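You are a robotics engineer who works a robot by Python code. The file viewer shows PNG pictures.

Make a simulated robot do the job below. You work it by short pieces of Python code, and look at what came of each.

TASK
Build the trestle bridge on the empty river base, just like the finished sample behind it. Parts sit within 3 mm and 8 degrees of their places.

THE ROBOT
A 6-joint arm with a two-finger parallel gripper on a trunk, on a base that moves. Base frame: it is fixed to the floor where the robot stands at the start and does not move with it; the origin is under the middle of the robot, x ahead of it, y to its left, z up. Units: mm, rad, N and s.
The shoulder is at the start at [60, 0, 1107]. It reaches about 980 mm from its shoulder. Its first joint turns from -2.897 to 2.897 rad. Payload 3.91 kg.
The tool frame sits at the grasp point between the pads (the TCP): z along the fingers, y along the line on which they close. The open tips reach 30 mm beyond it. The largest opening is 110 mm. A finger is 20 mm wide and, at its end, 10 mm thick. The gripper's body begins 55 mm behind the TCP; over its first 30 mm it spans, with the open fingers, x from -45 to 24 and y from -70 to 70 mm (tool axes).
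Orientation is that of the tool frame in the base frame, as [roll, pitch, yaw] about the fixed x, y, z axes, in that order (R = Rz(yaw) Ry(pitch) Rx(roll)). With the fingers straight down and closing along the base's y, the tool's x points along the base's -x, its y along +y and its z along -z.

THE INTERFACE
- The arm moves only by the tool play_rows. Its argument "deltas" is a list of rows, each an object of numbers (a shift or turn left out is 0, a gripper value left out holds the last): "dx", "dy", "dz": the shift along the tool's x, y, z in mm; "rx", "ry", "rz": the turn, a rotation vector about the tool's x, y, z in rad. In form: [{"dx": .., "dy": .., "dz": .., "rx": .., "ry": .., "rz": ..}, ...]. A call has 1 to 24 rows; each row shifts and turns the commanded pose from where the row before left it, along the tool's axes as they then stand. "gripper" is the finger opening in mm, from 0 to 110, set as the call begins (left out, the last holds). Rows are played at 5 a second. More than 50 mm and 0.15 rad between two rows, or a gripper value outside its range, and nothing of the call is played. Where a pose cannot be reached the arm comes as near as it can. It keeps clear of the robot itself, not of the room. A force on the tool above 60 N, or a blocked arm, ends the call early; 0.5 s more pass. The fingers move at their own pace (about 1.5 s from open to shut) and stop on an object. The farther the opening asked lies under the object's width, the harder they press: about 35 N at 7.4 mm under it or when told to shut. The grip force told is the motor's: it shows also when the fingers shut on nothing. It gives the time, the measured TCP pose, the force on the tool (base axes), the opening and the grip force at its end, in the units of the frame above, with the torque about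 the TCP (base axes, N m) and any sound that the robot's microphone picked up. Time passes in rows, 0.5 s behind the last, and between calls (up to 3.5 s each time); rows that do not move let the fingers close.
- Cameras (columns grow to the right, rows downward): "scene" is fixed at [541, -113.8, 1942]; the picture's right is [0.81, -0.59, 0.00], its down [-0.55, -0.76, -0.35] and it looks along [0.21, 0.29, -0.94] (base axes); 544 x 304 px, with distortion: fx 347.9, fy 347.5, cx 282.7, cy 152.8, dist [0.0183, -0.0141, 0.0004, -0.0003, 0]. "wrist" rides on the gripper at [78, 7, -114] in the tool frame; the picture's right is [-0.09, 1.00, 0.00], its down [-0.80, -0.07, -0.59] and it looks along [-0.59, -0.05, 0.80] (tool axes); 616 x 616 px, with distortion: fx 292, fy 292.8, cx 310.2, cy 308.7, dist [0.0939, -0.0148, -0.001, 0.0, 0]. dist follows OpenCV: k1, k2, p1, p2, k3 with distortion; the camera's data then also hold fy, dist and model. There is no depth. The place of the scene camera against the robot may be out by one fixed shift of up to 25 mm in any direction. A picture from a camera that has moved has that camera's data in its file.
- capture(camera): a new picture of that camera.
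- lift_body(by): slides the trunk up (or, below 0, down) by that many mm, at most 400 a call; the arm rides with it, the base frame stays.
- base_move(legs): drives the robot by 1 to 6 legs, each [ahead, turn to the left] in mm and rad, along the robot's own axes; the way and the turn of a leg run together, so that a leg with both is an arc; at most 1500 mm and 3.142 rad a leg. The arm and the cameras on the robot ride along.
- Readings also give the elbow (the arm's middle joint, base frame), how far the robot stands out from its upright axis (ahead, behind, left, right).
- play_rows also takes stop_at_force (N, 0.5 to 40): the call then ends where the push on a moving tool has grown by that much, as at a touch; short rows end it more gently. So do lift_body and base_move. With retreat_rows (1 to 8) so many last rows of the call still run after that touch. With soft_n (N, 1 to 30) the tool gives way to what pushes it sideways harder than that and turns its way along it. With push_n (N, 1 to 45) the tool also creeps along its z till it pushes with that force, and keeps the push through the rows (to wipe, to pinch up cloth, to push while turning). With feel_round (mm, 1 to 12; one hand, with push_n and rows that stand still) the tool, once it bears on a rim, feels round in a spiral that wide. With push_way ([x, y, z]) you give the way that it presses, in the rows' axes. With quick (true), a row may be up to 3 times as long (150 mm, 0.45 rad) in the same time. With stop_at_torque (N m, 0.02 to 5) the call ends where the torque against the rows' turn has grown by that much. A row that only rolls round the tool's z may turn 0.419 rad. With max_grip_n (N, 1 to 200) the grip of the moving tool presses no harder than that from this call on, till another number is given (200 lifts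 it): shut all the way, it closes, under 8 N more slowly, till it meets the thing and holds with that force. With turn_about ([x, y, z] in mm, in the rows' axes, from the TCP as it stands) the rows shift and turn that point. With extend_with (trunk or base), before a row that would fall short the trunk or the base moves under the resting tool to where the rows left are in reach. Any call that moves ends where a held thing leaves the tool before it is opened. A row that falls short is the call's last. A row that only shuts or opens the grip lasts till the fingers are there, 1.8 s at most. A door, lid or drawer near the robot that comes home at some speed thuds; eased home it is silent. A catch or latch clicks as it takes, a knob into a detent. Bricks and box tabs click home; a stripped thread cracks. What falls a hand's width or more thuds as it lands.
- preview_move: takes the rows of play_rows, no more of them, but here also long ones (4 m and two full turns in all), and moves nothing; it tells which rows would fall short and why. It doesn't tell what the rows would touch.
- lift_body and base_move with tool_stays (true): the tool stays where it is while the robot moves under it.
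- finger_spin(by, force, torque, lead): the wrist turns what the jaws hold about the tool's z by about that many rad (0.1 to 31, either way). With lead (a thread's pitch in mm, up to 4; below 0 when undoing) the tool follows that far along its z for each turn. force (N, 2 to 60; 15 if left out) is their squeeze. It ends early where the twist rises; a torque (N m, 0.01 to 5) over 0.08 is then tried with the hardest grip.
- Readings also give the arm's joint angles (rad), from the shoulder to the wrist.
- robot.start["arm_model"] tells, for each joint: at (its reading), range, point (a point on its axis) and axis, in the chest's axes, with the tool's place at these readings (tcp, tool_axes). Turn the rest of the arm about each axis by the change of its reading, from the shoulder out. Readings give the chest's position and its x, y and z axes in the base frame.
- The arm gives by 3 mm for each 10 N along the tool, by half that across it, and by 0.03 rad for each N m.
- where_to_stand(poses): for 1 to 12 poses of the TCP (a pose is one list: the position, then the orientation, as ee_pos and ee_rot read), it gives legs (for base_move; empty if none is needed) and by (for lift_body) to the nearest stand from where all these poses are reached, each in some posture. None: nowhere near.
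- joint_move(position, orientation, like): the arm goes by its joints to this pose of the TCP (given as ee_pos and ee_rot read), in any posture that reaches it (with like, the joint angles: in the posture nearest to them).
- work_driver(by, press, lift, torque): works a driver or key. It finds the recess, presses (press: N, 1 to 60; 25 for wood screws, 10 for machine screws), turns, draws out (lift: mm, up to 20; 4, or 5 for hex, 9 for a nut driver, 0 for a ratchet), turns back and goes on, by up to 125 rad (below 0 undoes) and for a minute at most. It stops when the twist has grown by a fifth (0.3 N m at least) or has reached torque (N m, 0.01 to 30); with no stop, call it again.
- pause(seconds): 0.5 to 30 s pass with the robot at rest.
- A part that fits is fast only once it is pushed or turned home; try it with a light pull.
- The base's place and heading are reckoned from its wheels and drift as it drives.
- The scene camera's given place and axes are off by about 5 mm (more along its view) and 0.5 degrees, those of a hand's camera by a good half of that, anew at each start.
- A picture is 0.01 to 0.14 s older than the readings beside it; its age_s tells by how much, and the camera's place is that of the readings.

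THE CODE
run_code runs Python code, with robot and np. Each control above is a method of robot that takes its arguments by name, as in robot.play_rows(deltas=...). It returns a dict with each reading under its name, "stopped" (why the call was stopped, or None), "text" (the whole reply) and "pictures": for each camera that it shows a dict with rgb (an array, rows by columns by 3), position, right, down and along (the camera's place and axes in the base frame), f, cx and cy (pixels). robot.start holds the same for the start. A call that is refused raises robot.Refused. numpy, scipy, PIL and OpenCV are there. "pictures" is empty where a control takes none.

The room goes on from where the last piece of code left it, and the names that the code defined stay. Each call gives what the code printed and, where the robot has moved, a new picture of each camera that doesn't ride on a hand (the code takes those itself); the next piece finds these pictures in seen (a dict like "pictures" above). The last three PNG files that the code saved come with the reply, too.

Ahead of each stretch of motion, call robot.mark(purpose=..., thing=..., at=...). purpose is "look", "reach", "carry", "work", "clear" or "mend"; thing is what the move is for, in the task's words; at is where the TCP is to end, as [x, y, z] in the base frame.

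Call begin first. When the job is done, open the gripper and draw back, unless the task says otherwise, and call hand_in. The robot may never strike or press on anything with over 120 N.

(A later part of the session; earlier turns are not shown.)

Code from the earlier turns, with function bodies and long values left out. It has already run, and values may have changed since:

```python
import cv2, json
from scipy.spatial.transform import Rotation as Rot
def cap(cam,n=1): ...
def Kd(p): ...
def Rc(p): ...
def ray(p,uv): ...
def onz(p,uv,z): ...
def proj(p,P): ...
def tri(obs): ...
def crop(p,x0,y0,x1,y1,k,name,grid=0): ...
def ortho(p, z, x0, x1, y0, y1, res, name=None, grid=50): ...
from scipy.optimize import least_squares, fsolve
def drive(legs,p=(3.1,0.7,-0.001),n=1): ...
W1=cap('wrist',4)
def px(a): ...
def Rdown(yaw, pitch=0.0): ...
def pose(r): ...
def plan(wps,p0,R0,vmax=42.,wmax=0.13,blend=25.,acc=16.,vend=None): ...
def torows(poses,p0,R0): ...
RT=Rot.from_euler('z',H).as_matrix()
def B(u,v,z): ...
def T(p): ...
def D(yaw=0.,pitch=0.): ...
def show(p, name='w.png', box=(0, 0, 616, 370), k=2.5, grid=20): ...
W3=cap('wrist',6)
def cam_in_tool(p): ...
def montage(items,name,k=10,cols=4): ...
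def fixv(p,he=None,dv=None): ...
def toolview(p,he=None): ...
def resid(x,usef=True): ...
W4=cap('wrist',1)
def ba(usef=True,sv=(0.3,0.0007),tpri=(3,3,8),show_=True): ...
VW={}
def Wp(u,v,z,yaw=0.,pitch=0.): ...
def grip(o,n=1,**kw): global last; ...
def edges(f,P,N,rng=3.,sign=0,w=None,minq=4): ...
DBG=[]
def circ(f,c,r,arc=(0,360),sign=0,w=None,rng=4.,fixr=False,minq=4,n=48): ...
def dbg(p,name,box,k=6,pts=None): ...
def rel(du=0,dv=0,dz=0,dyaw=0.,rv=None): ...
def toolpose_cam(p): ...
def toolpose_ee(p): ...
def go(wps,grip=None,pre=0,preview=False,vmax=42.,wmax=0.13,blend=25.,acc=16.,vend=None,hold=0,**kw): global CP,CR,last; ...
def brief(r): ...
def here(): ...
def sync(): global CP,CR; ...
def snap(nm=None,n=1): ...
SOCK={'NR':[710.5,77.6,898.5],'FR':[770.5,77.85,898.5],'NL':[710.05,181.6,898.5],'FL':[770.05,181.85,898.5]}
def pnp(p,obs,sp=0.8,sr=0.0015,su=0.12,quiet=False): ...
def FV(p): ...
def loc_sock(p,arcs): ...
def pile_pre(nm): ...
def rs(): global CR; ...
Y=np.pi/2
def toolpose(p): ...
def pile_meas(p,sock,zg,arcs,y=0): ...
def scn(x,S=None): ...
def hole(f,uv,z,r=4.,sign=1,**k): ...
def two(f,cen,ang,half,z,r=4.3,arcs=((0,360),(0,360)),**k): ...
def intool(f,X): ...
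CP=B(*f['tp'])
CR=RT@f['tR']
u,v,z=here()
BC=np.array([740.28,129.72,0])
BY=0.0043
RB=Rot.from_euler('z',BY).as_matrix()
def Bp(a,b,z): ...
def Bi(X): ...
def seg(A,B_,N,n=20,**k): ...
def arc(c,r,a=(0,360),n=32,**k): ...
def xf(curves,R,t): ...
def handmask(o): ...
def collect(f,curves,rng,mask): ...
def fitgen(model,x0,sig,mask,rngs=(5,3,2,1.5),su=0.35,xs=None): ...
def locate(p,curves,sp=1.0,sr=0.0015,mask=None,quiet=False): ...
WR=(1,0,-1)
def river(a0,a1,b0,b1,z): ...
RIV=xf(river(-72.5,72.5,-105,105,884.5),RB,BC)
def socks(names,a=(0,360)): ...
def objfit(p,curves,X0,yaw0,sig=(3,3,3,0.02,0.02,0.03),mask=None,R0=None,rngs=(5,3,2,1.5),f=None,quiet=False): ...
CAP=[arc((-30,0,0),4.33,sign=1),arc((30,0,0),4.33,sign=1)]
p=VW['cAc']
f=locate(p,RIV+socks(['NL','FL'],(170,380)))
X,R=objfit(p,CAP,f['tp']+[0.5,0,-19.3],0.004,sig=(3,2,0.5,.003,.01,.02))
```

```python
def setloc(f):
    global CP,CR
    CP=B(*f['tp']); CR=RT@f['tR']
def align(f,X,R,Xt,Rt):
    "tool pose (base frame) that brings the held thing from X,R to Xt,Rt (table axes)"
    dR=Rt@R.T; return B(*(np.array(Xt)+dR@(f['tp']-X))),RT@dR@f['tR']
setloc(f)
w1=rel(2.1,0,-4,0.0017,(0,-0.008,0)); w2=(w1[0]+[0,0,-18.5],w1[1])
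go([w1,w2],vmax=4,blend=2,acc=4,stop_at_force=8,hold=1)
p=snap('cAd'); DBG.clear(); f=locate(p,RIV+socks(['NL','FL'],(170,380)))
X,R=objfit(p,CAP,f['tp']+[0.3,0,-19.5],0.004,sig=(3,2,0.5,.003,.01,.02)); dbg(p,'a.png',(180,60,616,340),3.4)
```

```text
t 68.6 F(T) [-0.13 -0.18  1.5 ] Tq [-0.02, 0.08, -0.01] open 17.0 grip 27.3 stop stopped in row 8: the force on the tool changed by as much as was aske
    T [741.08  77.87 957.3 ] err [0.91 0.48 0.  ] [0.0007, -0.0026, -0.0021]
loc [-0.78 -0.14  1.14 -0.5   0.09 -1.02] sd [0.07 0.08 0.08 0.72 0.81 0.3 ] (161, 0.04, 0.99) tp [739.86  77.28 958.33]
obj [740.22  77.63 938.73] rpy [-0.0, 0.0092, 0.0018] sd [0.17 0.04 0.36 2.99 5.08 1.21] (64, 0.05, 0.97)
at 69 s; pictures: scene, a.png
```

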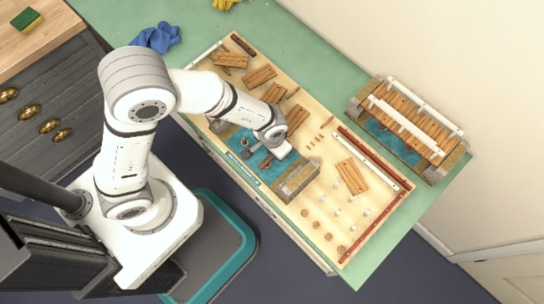

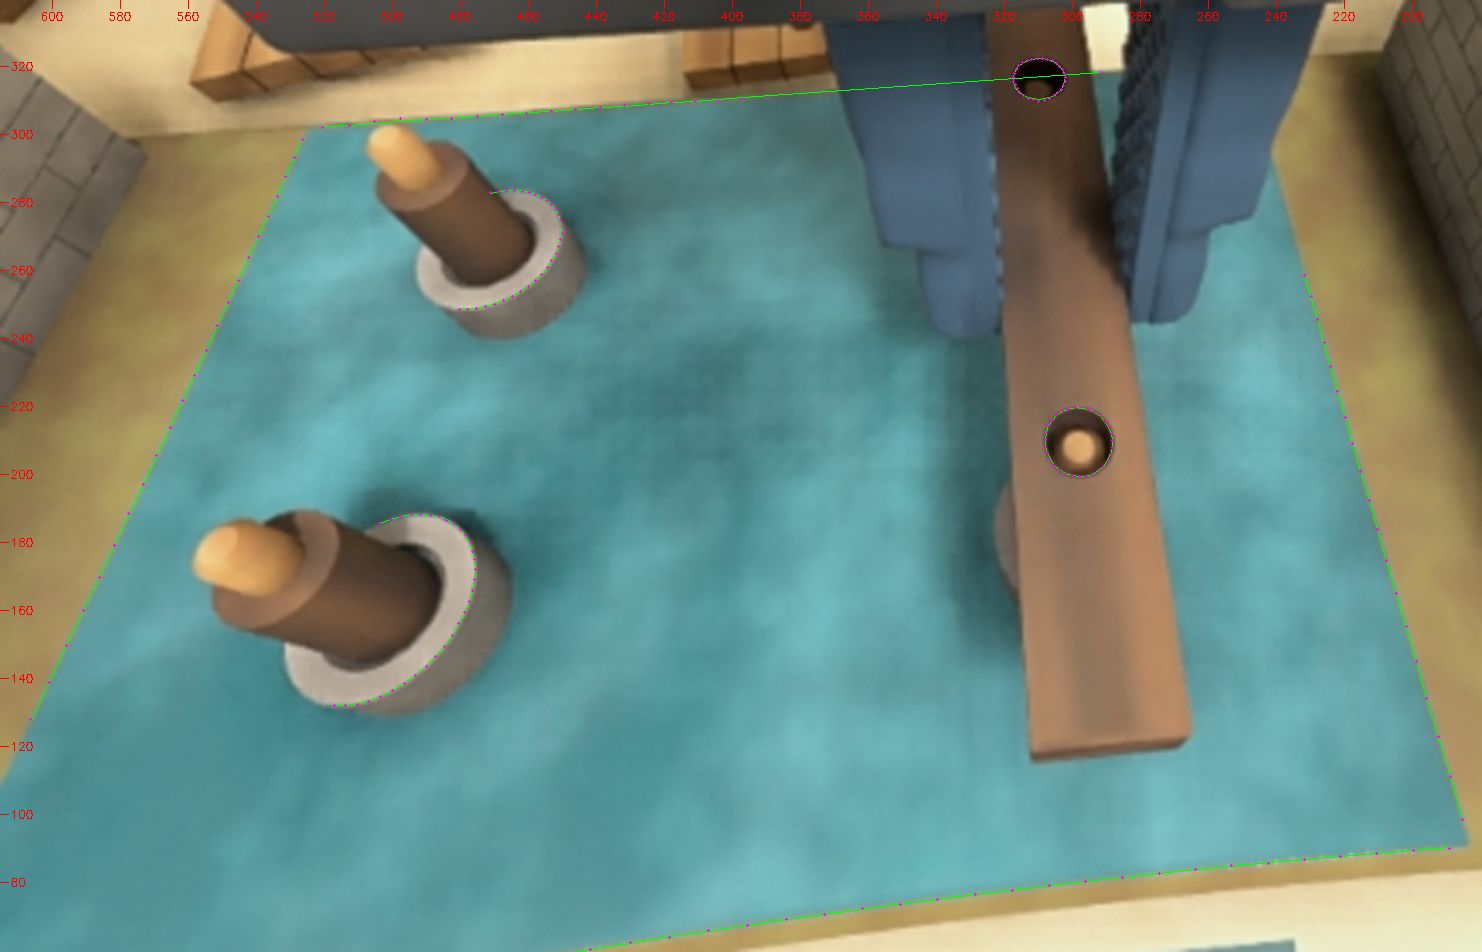

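```python
setloc(f); u,v,z=here()
robot.mark(purpose='reach',thing='second cap beam',at=B(974,479.8,904).tolist())
go([Wp(u,v,995),Wp(800,200,1020,0.5),Wp(950,440,990,Y-0.1),Wp(974,479.8,950,Y+0.003),Wp(974,479.8,904.3,Y+0.003)],grip=34,pre=1,blend=20,vend=8,hold=1)
p=snap('cBa'); f=fixv(p); DBG.clear()
X,R=objfit(p,CAP,[974,479.8,884.3],Y,sig=(4,4,1,.003,.003,.02),rngs=(8,5,3,2)); print(intool(f,X)); dbg(p,'a.png',(0,0,616,370),2.5)
```

```text
t 73.3 F(T) [-0.5  1.3  0. ] Tq [-0.02, 0.0, 0.0] open 33.9 grip 0.1 stop 
    T [973.41 481.64 901.  ] err [-0.59  1.84 -3.3 ] [-0.003, 0.0006, -0.0002]
obj [974.4  478.58 882.81] rpy [-0.0001, 0.0013, 1.5742] sd [0.04 0.1  0.23 2.82 2.98 1.11] (64, 0.04, 1.0)
[ 2.21 -0.03 18.76]
at 73 s; pictures: scene, a.png
```

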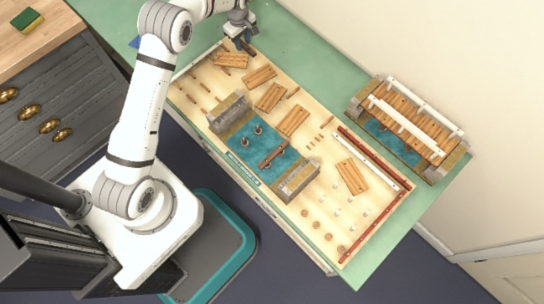

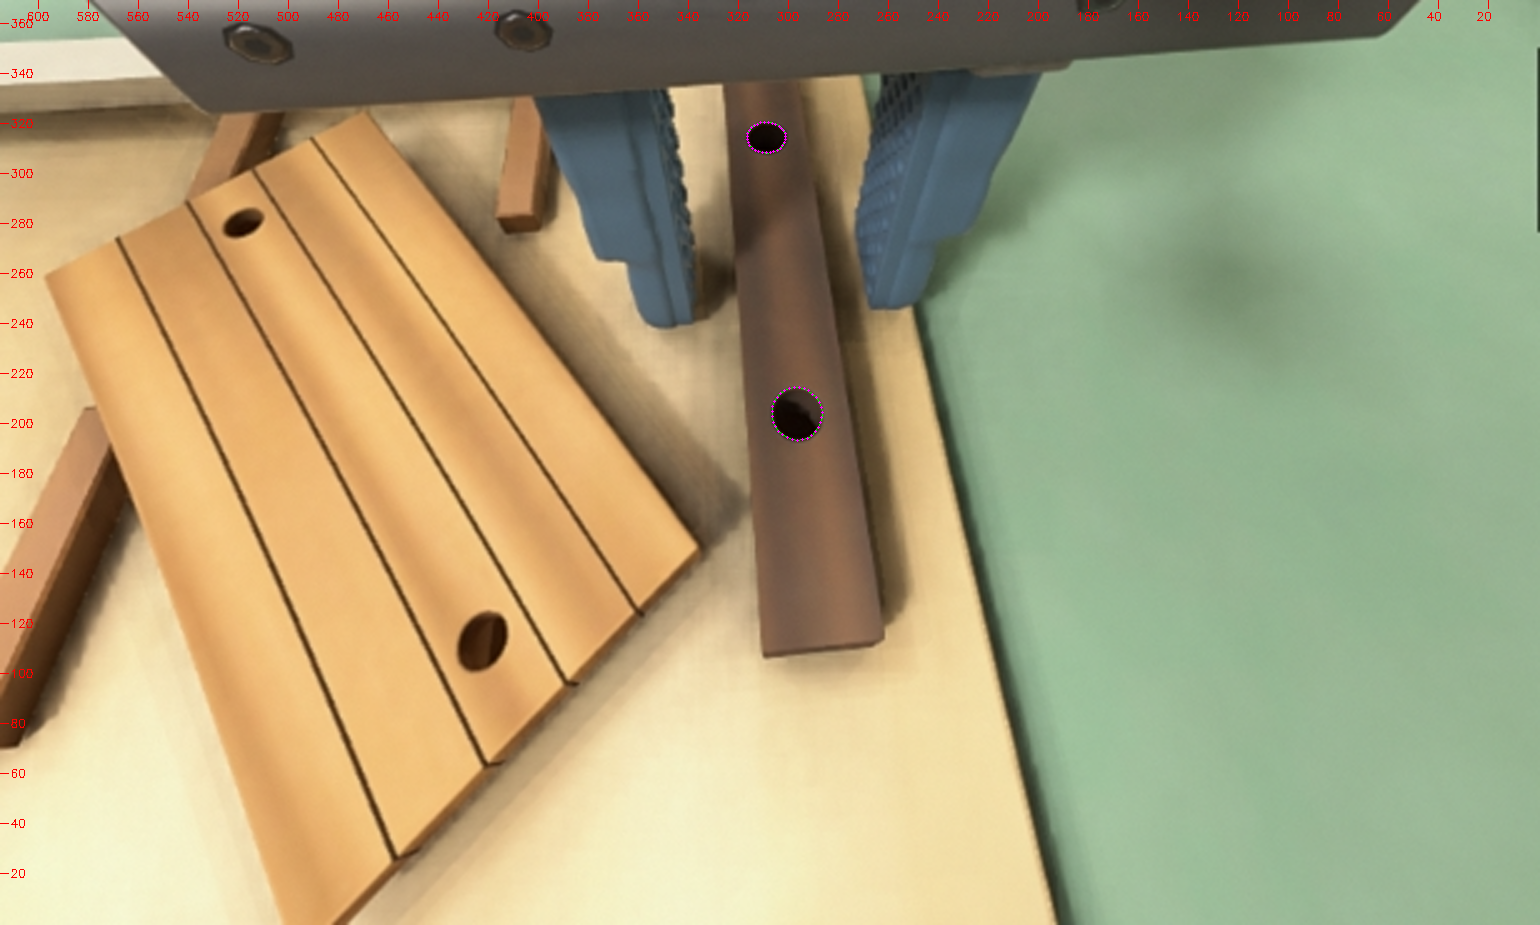

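```python
CP=B(*(f['tp']+[0,0,1.3])); CR=RT@f['tR']
grip(9)
u,v,z=here()
robot.mark(purpose='carry',thing='second cap beam onto the left piles',at=B(742,181.7,957).tolist())
go([Wp(u,v,960,Y),Wp(900,400,1020,Y-0.45),Wp(775,225,1020,0.2),Wp(742.2,181.7,1005,0.004),Wp(742.2,181.7,974,0.004)],blend=20,vend=10,hold=1)
p=snap('cBc'); DBG.clear(); CAPR=xf(CAP,RB,Bp(0,-52,938.5))
f=locate(p,RIV+socks(['NR','FR'],(100,260)))
X,R=objfit(p,CAP,f['tp']+[-2.2,0,-18.8],0.004,sig=(3,2,0.5,.003,.01,.02)); print(intool(f,X)); 
X2,R2=objfit(p,CAP,Bp(0,-52,938.5),0.004,sig=(1,1,1,.001,.003,.02))
dbg(p,'a.png',(0,0,616,370),2.5)
```

```text
t 74.1 F(T) [ 0.07 -0.82  0.7 ] Tq [-0.02, 0.01, 0.04] open 17.1 grip 24.4 stop 
    ['mean force: [-0.27, 0.14, 0.08]']
t 78.1 F(T) [-0.25  0.34 -0.7 ] Tq [-0.01, -0.01, 0.0] open 16.9 grip 24.9 stop 
    T [740.74 180.6  974.7 ] err [-1.46 -1.1   0.7 ] [0.0006, -0.002, 0.0036]
loc [-0.76 -0.17 -0.69  2.77  0.94 -0.97] sd [0.11 0.18 0.16 1.38 1.13 0.34] (135, 0.13, 0.76) tp [739.99 180.38 973.84]
obj [737.23 180.67 955.  ] rpy [0.0002, 0.004, 0.0079] sd [0.16 0.04 0.36 2.99 5.3  1.21] (64, 0.07, 1.0)
[ 2.78  0.23 18.84]
obj [740.79  77.8  937.05] rpy [-0.0001, 0.0017, 0.0013] sd [0.11 0.21 0.27 1.   2.77 2.5 ] (59, 0.08, 0.95)
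at 78 s; pictures: scene, a.png
```

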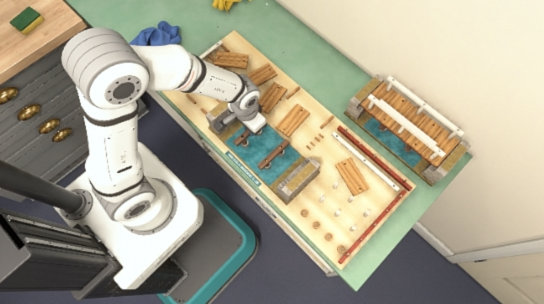

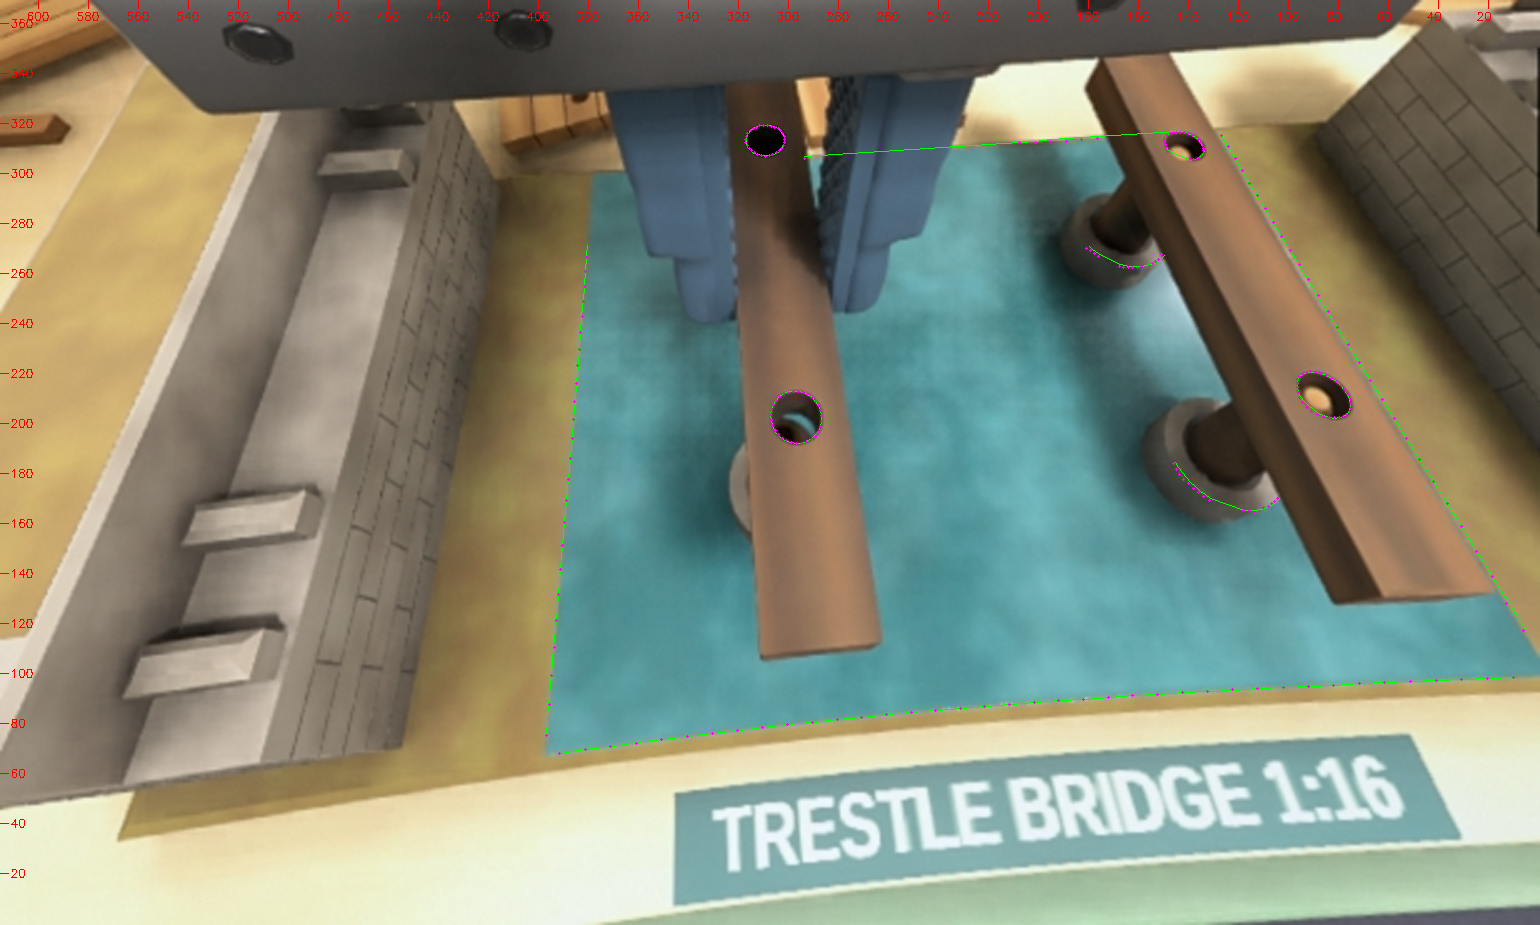

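```python
DBG.clear(); f=locate(p,RIV[1:]+xf(CAP,RB,Bp(0,-52,938.4)))
X,R=objfit(p,CAP,f['tp']+[-2.5,0,-18.8],0.004,sig=(3,2,0.5,.003,.01,.02)); print(intool(f,X), Bp(0,52,0)); DBG.clear()
```

```text
loc [-0.95 -0.34  0.39  1.62 -1.18 -1.33] sd [0.08 0.1  0.07 1.   0.8  0.35] (134, 0.13, 0.95) tp [739.8  180.2  974.92]
obj [737.05 180.48 956.11] rpy [0.0002, 0.0026, 0.0075] sd [0.16 0.04 0.36 2.99 5.3  1.21] (64, 0.07, 1.0)
[ 2.8   0.24 18.8 ] [740.06 181.72   0.  ]
at 78 s; pictures: none, as the robot has not moved
```

```python
setloc(f)
w1=rel(2.9,1.3,-3.5,-0.003); w2=(w1[0]+[0,0,-17.5],w1[1])
go([w1,w2],vmax=4,blend=2,acc=4,stop_at_force=8,hold=1)
p=snap('cBd'); DBG.clear(); f=locate(p,RIV[1:]+xf(CAP,RB,Bp(0,-52,938.4)))
X,R=objfit(p,CAP,f['tp']+[-2.8,0,-18.8],0.004,sig=(3,2,0.5,.003,.01,.02)); dbg(p,'a.png',(0,0,616,370),2.5)
```

```text
t 80.1 F(T) [-0.59  0.09  1.7 ] Tq [0.01, 0.05, -0.02] open 16.9 grip 25.2 stop stopped in row 8: the force on the tool changed by as much as was aske
    T [743.79 182.54 957.2 ] err [1.09 1.04 0.  ] [0.0005, 0.0023, -0.0047]
loc [-0.69 -0.88 -0.03  0.75 -1.15 -1.09] sd [0.06 0.09 0.07 0.96 0.73 0.34] (130, 0.09, 0.95) tp [743.27 181.63 957.69]
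obj [740.43 181.97 938.9 ] rpy [-0.0, 0.0047, -0.0014] sd [0.16 0.04 0.36 2.99 5.35 1.25] (60, 0.1, 0.98)
at 80 s; pictures: scene, a.png
```

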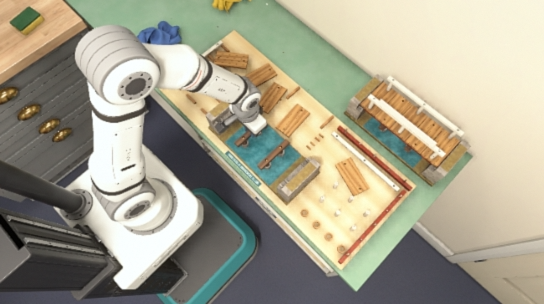

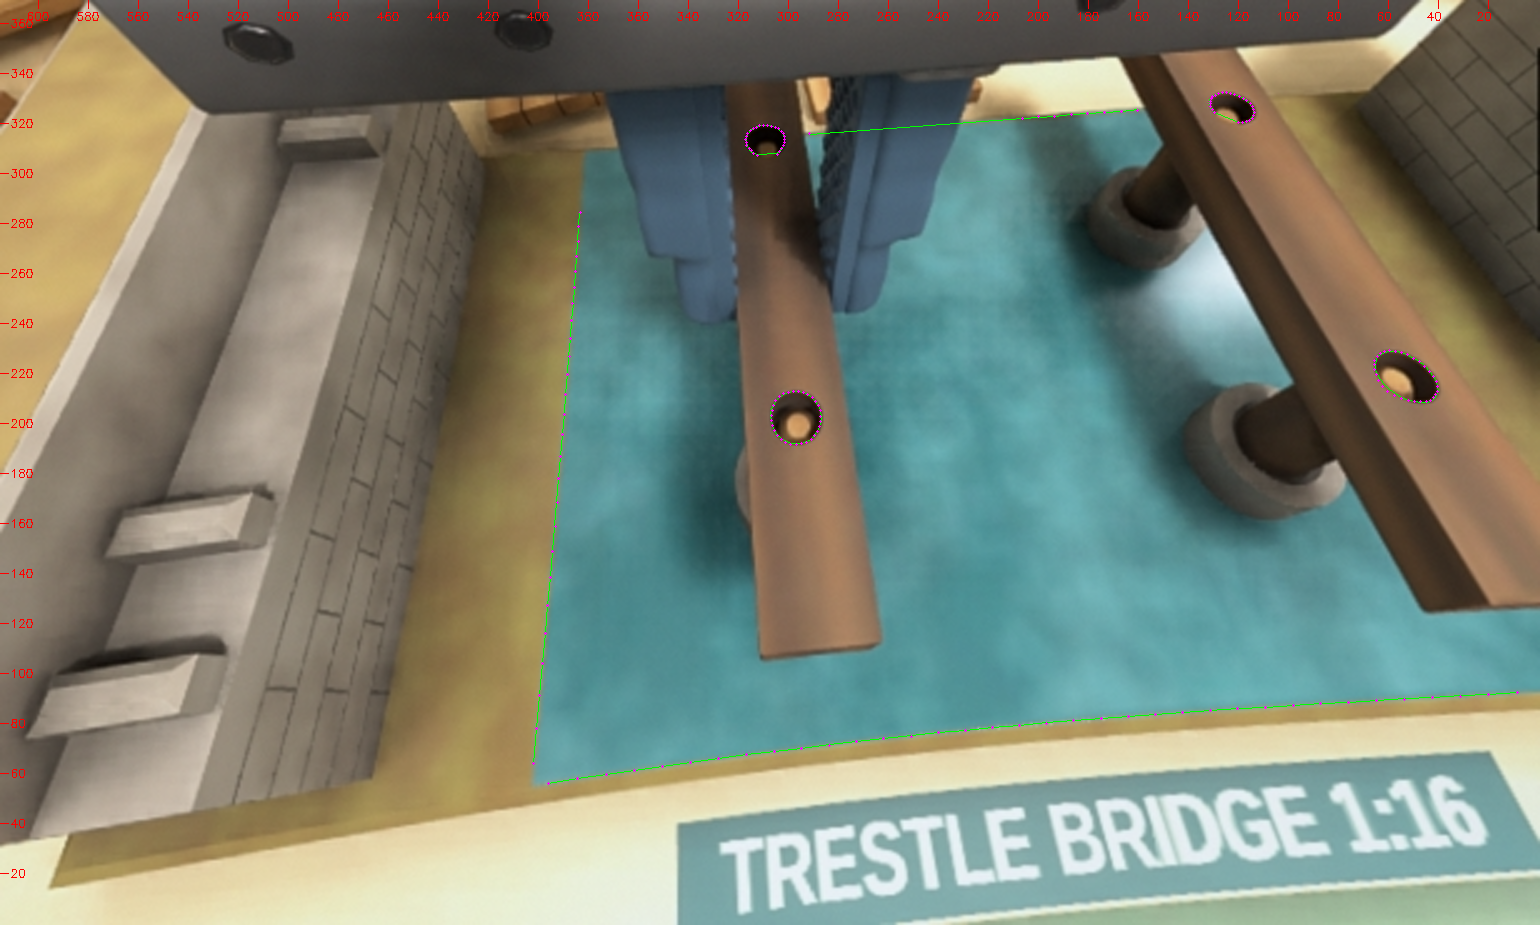

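```python
show(VW['p3c'],'a.png',(440,120,616,260),8,10)
show(VW['cAc'],'b.png',(0,100,200,345),5,10)
show(VW['p4h'],'c.png',(0,150,370,230),4.2,10)
```

```text
at 80 s; pictures: a.png, b.png, c.png
```

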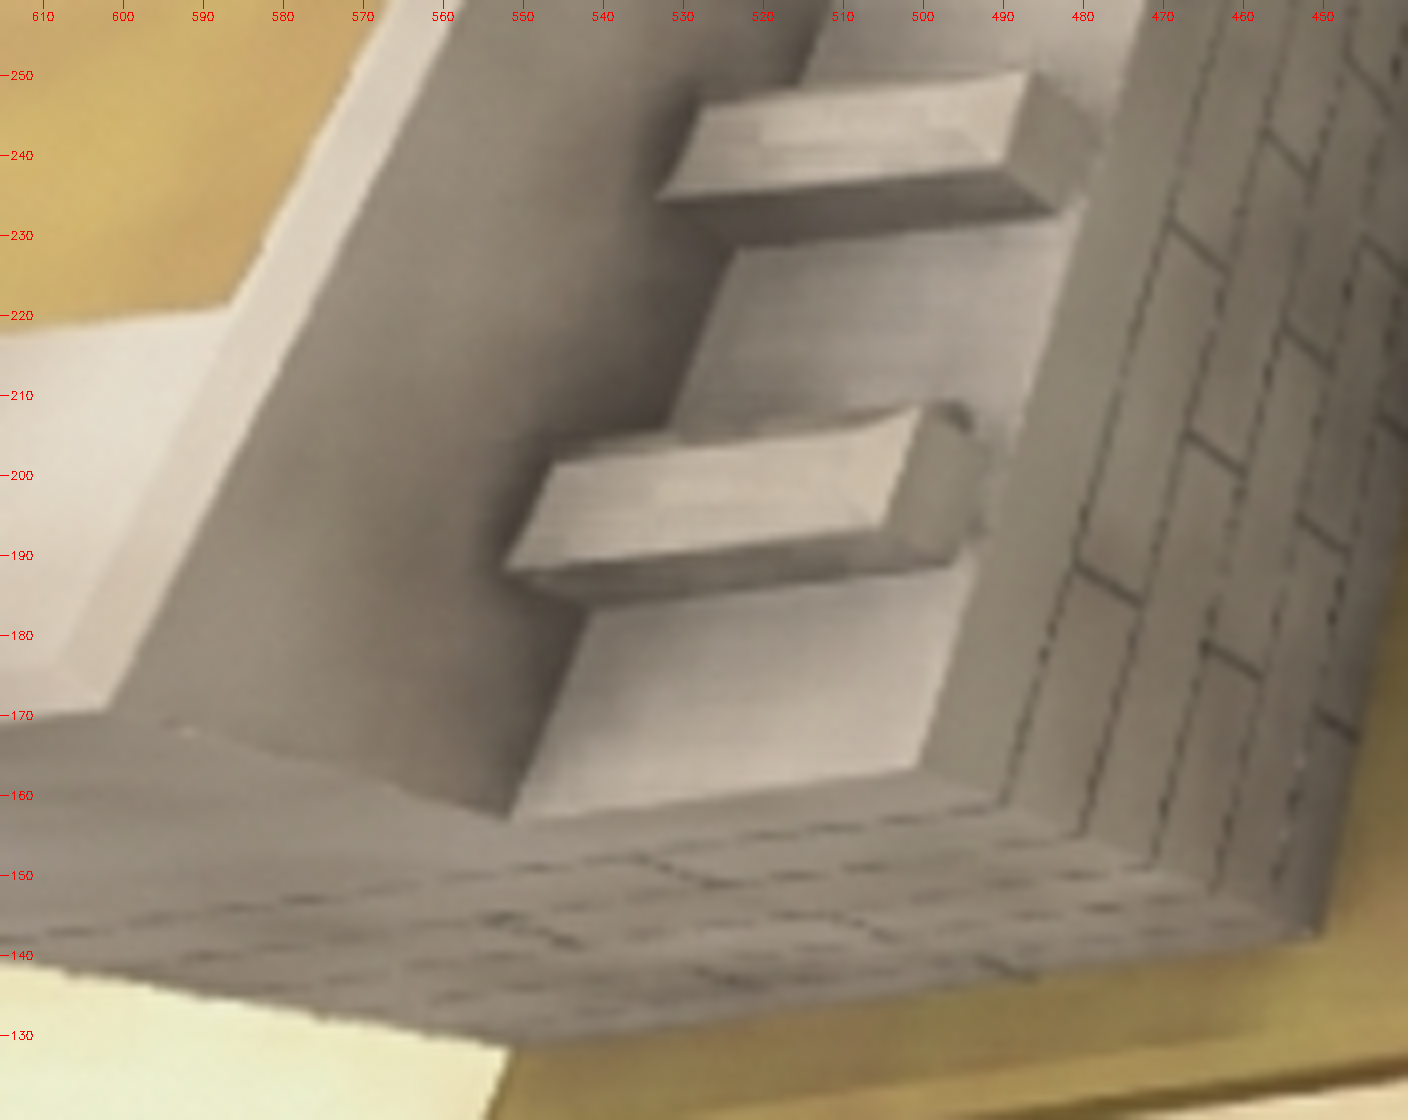

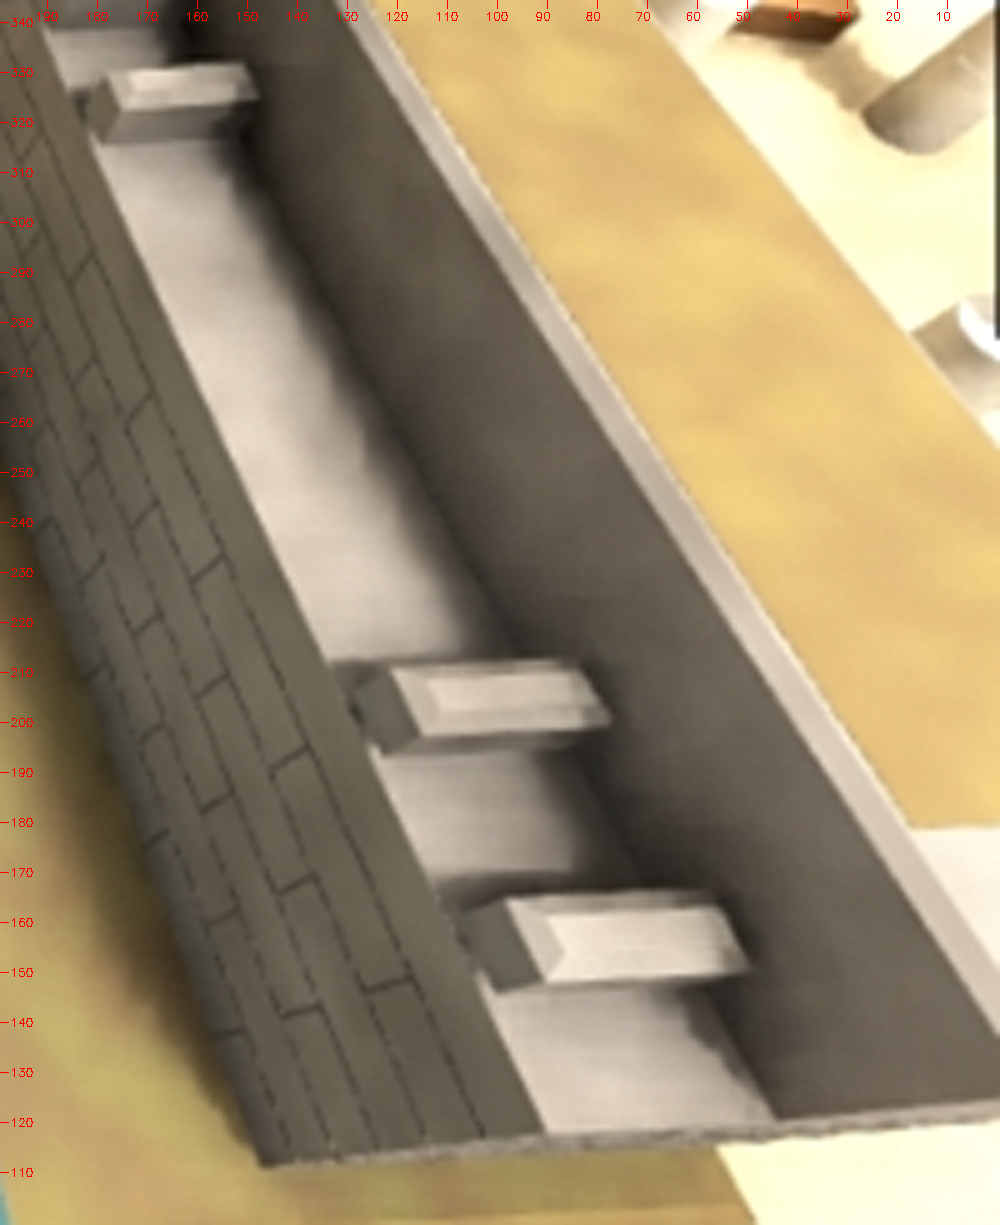

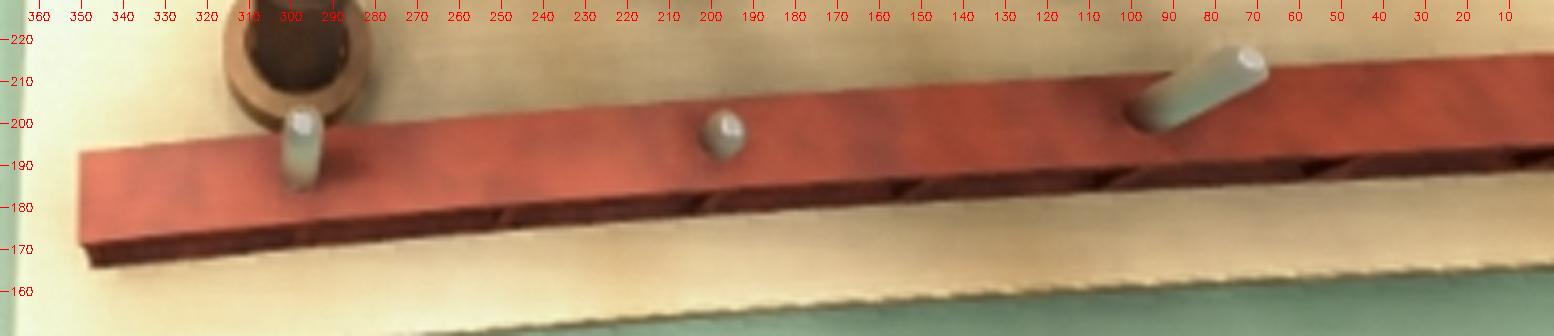

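```python
f=FV('p3c'); print('seat L',Bi(onz(f,[(551.5,157),(501,163.5),(542,183.5),(497,188.5),(523.5,228),(483,232.5)],938.4)))
for z in (944,945,946): print('block top',z,Bi(onz(f,[(552,188),(505,193.5),(546,201.5),(500.5,208.5),(533,234.5),(490,238.5),(527.5,246),(487,250.5)],z)).ravel())
print('wall top',Bi(onz(f,[(602,170.5),(557.5,259)],963)))
f=FV('cAc'); print('seat R',Bi(onz(f,[(90.5,117.5),(44,120.5),(101,146),(121,193.7),(177,316)],938.4)))
print('block top R',Bi(onz(f,[(90.5,147.5),(49.5,150),(98.5,164.5),(57.5,166.5),(115,197.5),(77,200),(121.5,211),(84,212.5),(175,322.7),(178.5,330.7)],945)))
f=FV('p1c'); print('far R',Bi(onz(f,[(175,333.5),(163,313.5),(147.5,286.5)],938.4)))
# right stringer
f=fixv(VW['p4h'])
for z in (887,889,891): print(z,onz(f,[(350.2,193),(350.2,171.3),(297.5,188.3),(197.3,195.3),(95.5,202)],z).ravel())
print(tri([(f,(297.3,200.3)),(fixv(VW['p4a']),(300.8,227.3)),(fixv(W3),(82,225.5))]))
print(tri([(f,(350.2,193)),(fixv(VW['p4a']),(365.4,214.3))]))
print(tri([(f,(72.3,215.3)),(fixv(W3),(149,340.5)),(fixv(W1),(21.5,218.7))]))
print(tri([(f,(196.3,199.7)),(fixv(W3),(130.2,281.8)),(fixv(W4),(91,324.3))]))
```

```text
seat L [[-68.08 151.93 938.4 ]
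 [-68.14 133.84 938.4 ]
 [-58.44 152.36 938.4 ]
 [-58.62 135.3  938.4 ]
 [-39.72 152.01 938.4 ]
 [-39.51 135.1  938.4 ]]
block top 944 [-58.07 152.9  944.   -58.1  135.85 944.   -52.91 152.79 944.   -52.11
 136.02 944.   -38.83 153.12 944.   -38.94 135.71 944.   -33.46 152.81
 944.   -33.07 136.08 944.  ]
block top 945 [-58.41 152.17 945.   -58.44 135.25 945.   -53.29 152.06 945.   -52.51
 135.43 945.   -39.33 152.39 945.   -39.43 135.12 945.   -33.99 152.08
 945.   -33.61 135.48 945.  ]
block top 946 [-58.76 151.44 946.   -58.79 134.66 946.   -53.68 151.34 946.   -52.9
 134.83 946.   -39.83 151.66 946.   -39.93 134.53 946.   -34.53 151.36
 946.   -34.16 134.89 946.  ]
wall top [[-68.31 151.98 963.  ]
 [-36.79 151.96 963.  ]]
seat R [[ -68.07 -133.66  938.4 ]
 [ -67.81 -152.37  938.4 ]
 [ -58.27 -134.9   938.4 ]
 [ -39.11 -136.13  938.4 ]
 [  34.18 -136.76  938.4 ]]
block top R [[ -58.58 -135.29  945.  ]
 [ -58.39 -151.85  945.  ]
 [ -52.43 -135.49  945.  ]
 [ -52.43 -152.47  945.  ]
 [ -39.15 -135.46  945.  ]
 [ -38.93 -152.44  945.  ]
 [ -33.14 -135.53  945.  ]
 [ -33.37 -152.54  945.  ]
 [  34.39 -135.62  945.  ]
 [  40.83 -135.74  945.  ]]
far R [[  67.71 -134.73  938.4 ]
 [  52.42 -135.81  938.4 ]
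 [  34.23 -136.64  938.4 ]]
887 [ 657.06 -277.69  887.    657.14 -289.54  887.    688.69 -283.12  887.
  749.56 -283.46  887.    810.44 -282.94  887.  ]
889 [ 657.28 -278.26  889.    657.36 -289.99  889.    688.57 -283.63  889.
  748.79 -283.97  889.    809.01 -283.46  889.  ]
891 [ 657.5  -278.83  891.    657.58 -290.43  891.    688.45 -284.14  891.
  748.02 -284.48  891.    807.59 -283.97  891.  ]
(array([ 687.41, -282.67,  910.21]), [array([1.3, 0.7]), array([ 0.1, -1.4]), array([0.7, 1. ])])
(array([ 658.51, -282.07,  901.92]), [array([ 0.3, -0.3]), array([-0.4,  0.4])])
(array([ 807.24, -283.12,  911.38]), [array([ 2.3, -0.1]), array([0. , 0.3]), array([-0.1,  0.6])])
(array([ 747.5 , -283.08,  894.08]), [array([ 1.1, -0.4]), array([0. , 0.5]), array([0.3, 0.3])])
at 80 s; pictures: none, as the robot has not moved
```

```python
f=FV('cBd'); setloc(f); u,v,z=here()
robot.mark(purpose='reach',thing='first stringer',at=B(838.5,-283.5,904.5).tolist())
go([Wp(u,v,1000),Wp(760,90,1020),Wp(830,-230,1015),Wp(838.5,-283.5,975,0.002),Wp(838.5,-283.5,905,0.002)],grip=30,pre=1,blend=20,vend=8,hold=1)
p=snap('sAa'); show(p,'a.png')
```

```text
t 84.9 F(T) [-0.11 -0.08 -0.6 ] Tq [0.02, 0.02, -0.01] open 29.9 grip 0.0 stop 
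    T [ 842.15 -281.82  905.7 ] err [3.65 1.68 0.7 ] [-0.0016, 0.006, -0.0024]
at 85 s; pictures: scene, a.png
```

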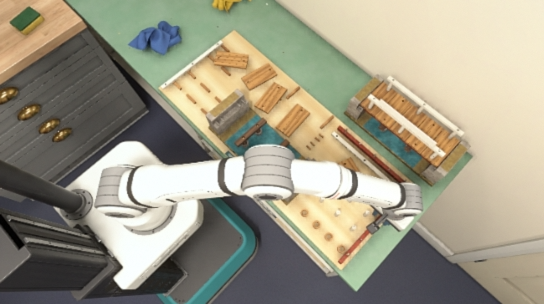

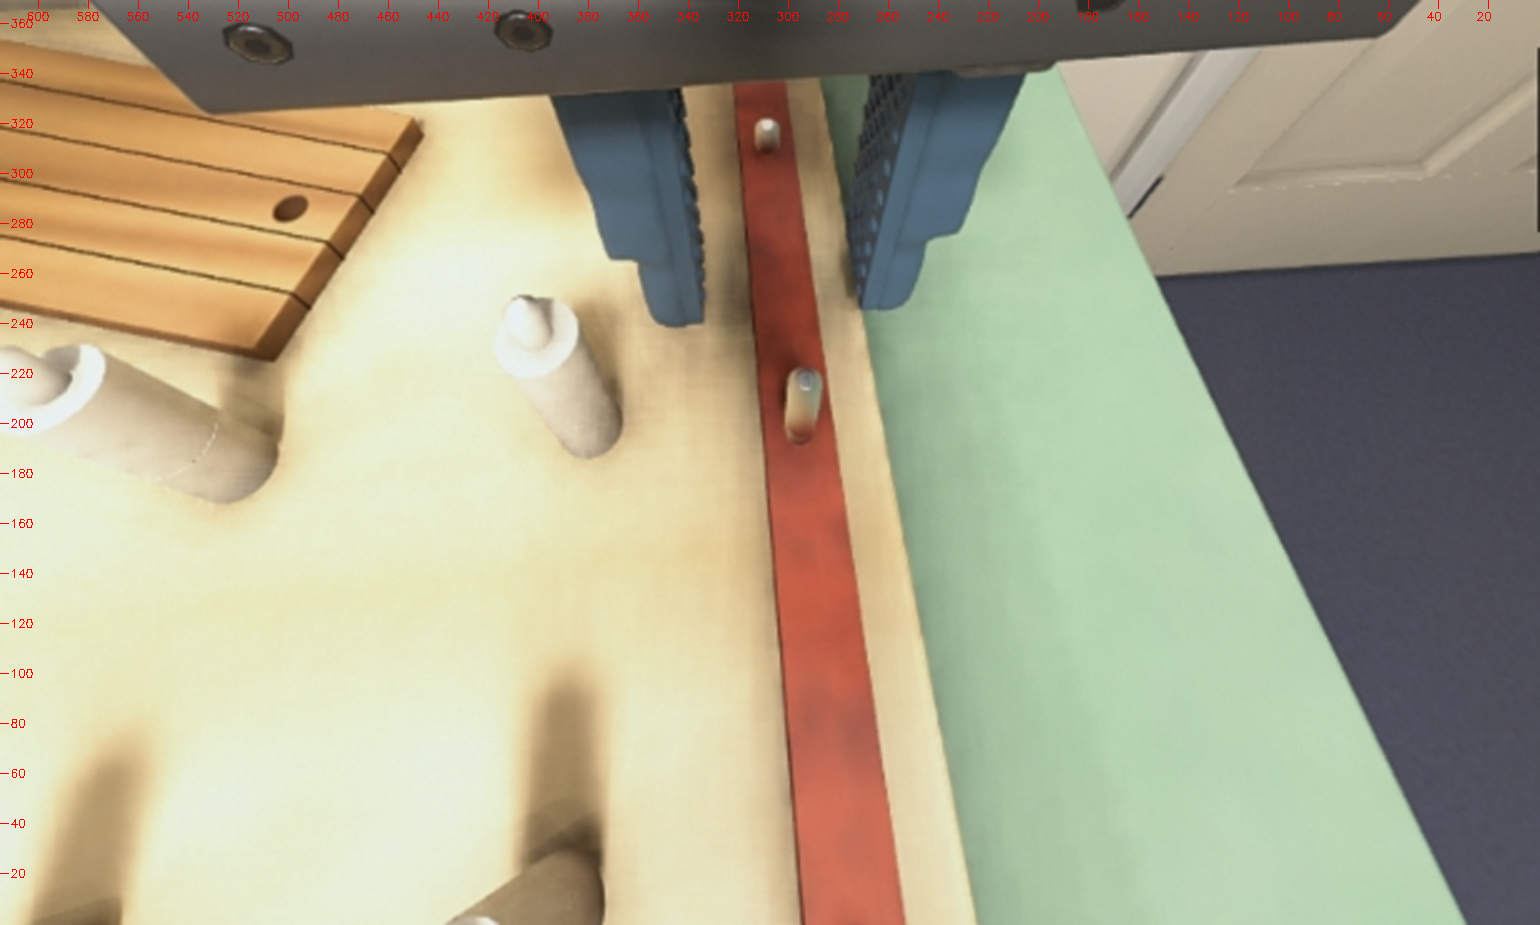

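```python
p=VW['sAa']; f=fixv(p); DBG.clear()
def stringer(w=6.,xr=(-150,150),n=120):
    return [seg((xr[0],s*w,0),(xr[1],s*w,0),(0,s,0),n,w=(-0.3,1,0.5)) for s in(-1,1)]
for z in (888,889,890):
    a=circ(f,onz(f,(295,199),z),2.6,arc=(110,250),w=(1,-1,-1),rng=2,minq=2); b=circ(f,onz(f,(308.3,313),z),2.6,arc=(100,260),w=(1,-1.5,-1),rng=2,minq=2); print(a,b,b[0]-a[0])
a=circ(f,onz(f,(293,217),911),1.3,sign=-1,rng=1.5,minq=2); b=circ(f,onz(f,(308.3,319.3),895),1.3,sign=-1,rng=1.5,minq=2); print(a,b)
x,sd,q=fitgen(lambda x:(f,xf(stringer(x[2]),Rot.from_euler('z',x[1]).as_matrix(),np.array([808.7,x[0],889]))),[-283.5,0.002,6],[3,.02,1],handmask(30)); print(x.tolist(),q,f['tp'])
dbg(p,'a.png',(260,180,340,340),8)
```

```text
[ 807.28 -281.5   888.      2.26    0.1     0.94] [ 867.57 -281.87  888.      2.81    0.03    0.48] 60.285468665279836
[ 807.   -281.43  889.      2.24    0.09    0.94] [ 866.82 -281.8   889.      2.78    0.03    0.48] 59.821380356290206
[ 806.72 -281.36  890.      2.22    0.09    0.94] [ 866.08 -281.72  890.      2.76    0.03    0.48] 59.3532291940744
[ 807.16 -281.92  911.      1.34    0.03    0.52] [ 867.28 -281.57  895.      1.49    0.07    0.94]
[-281.52495400373857, 0.003351170090996882, 6.155283202706869] (102, 0.06, 1.0) [ 842.12 -281.89  905.76]
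at 85 s; pictures: a.png
```

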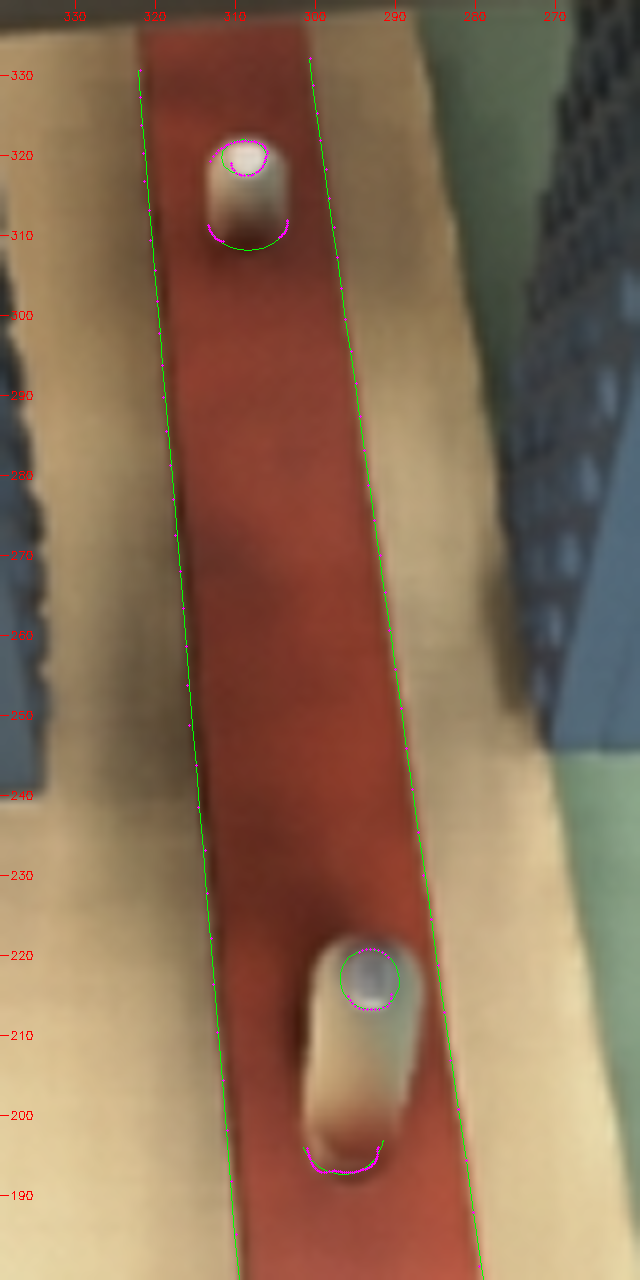

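```python
CP=B(*(f['tp'])); CR=RT@f['tR']
go([rel(0,0.3,-0.5,0.003)],grip=3,hold=3)
p=snap('sAb'); f=fixv(p)
u,v,z=here()
robot.mark(purpose='carry',thing='first stringer into the near slots',at=B(694.2,164.4,973).tolist())
go([Wp(u,v,985),Wp(820,-240,1035,0.15),Wp(730,60,1040,Y-0.25),Wp(694.2,164.4,1035,Y+BY),Wp(694.2,164.4,1007,Y+BY)],blend=25,vend=8,wmax=0.11,hold=2)
p=snap('sAc'); show(p,'b.png')
```

```text
t 85.7 F(T) [-0.02  0.51 -0.1 ] Tq [0.02, 0.03, -0.02] open 11.1 grip 25.6 stop 
    ['mean force: [-0.3, 0.02, -0.29]']
    T [ 841.79 -282.16  905.3 ] err [-0.33 -0.58  0.04] [-0.0009, 0.0012, 0.0058]
t 90.4 F(T) [ 0.02 -0.51 -0.6 ] Tq [0.02, -0.03, 0.0] open 11.1 grip 25.5 stop 
    ['mean force: [0.32, -0.57, -1.07]']
    T [ 690.81  163.34 1003.5 ] err [-3.39 -1.06 -3.5 ] [-0.004, 0.0026, -0.0005]
at 90 s; pictures: scene, b.png
```

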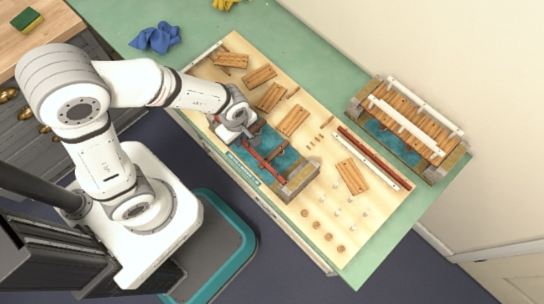

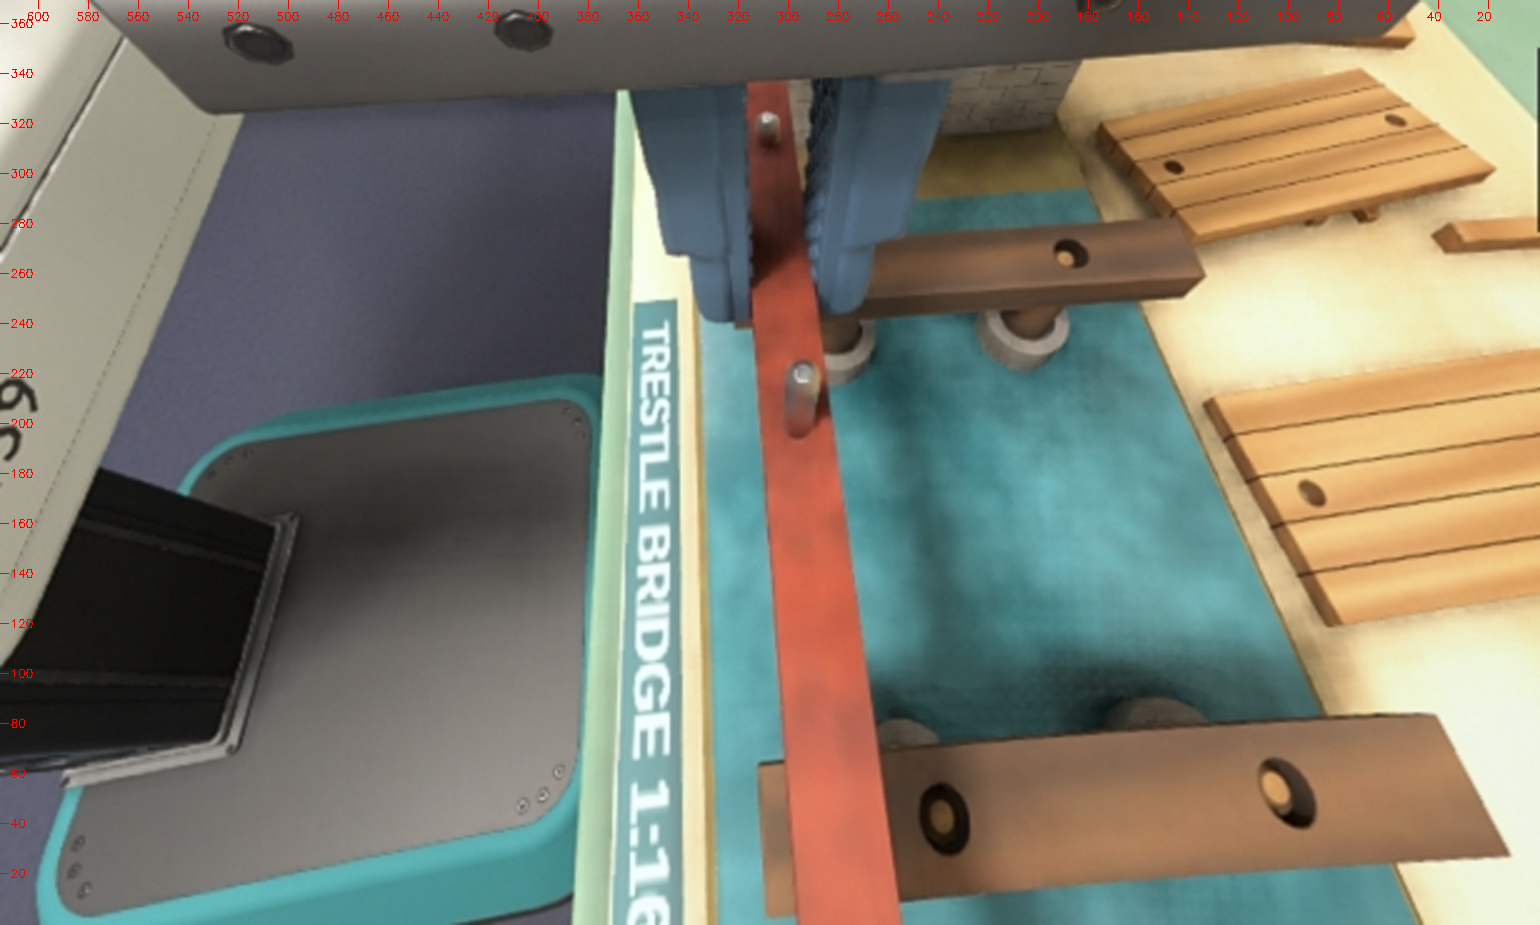

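```python
p=VW['sAc']; DBG.clear()
m=handmask(11); cv2.fillConvexPoly(m,np.array([(320,340),(296,340),(250,0),(302,0)],np.int32),1)
f=locate(p,RIV+socks(['FL'],(170,370)),mask=m)
print(objfit(p,CAP,Bp(0,-52,938.4),BY,sig=(1,1,.2,.001,.001,.02),mask=m)[0])
def STR(pegs=((0,22.),(60,5.8)),far=40,near=-60):
    c=[seg((near,-6,0),(far,-6,0),(0,-1,0),50,w=(-0.6,1,1)),seg((near,6,-18),(far,6,-18),(0,1,0),50,w=(-0.6,1,1))]
    return c+[arc((x,0,h),1.4,n=16,sign=-1,minq=2) for x,h in pegs]
m2=handmask(11); 
X,R=objfit(p,STR(far=15),f['tp']+[0,-34,-16.5],Y+BY,sig=(2,2,1,.01,.003,.02),mask=m2,rngs=(3,2,1.5,1.5)); print(intool(f,X),Bi(X))
dbg(p,'a.png',(0,0,400,345),3.5); 
show(p,'b.png',(260,180,340,340),8,10)
```

```text
loc [-0.81  0.59  0.94  0.45  1.31 -1.2 ] sd [0.16 0.2  0.18 1.15 1.29 0.77] (89, 0.07, 0.99) tp [ 689.89  163.8  1004.52]
obj [740.8   77.6  937.98] rpy [-0.0, 0.0007, 0.0044] sd [0.05 0.03 0.13 1.   0.97 0.8 ] (64, 0.14, 0.91)
[740.8   77.6  937.98]
obj [689.55 129.93 988.43] rpy [0.0014, -0.0124, 1.5676] sd [0.04 0.21 0.42 3.3  1.92 0.89] (110, 0.12, 0.9)
[33.83  0.35 16.16] [-50.73   0.43 988.43]
at 90 s; pictures: a.png, b.png
```

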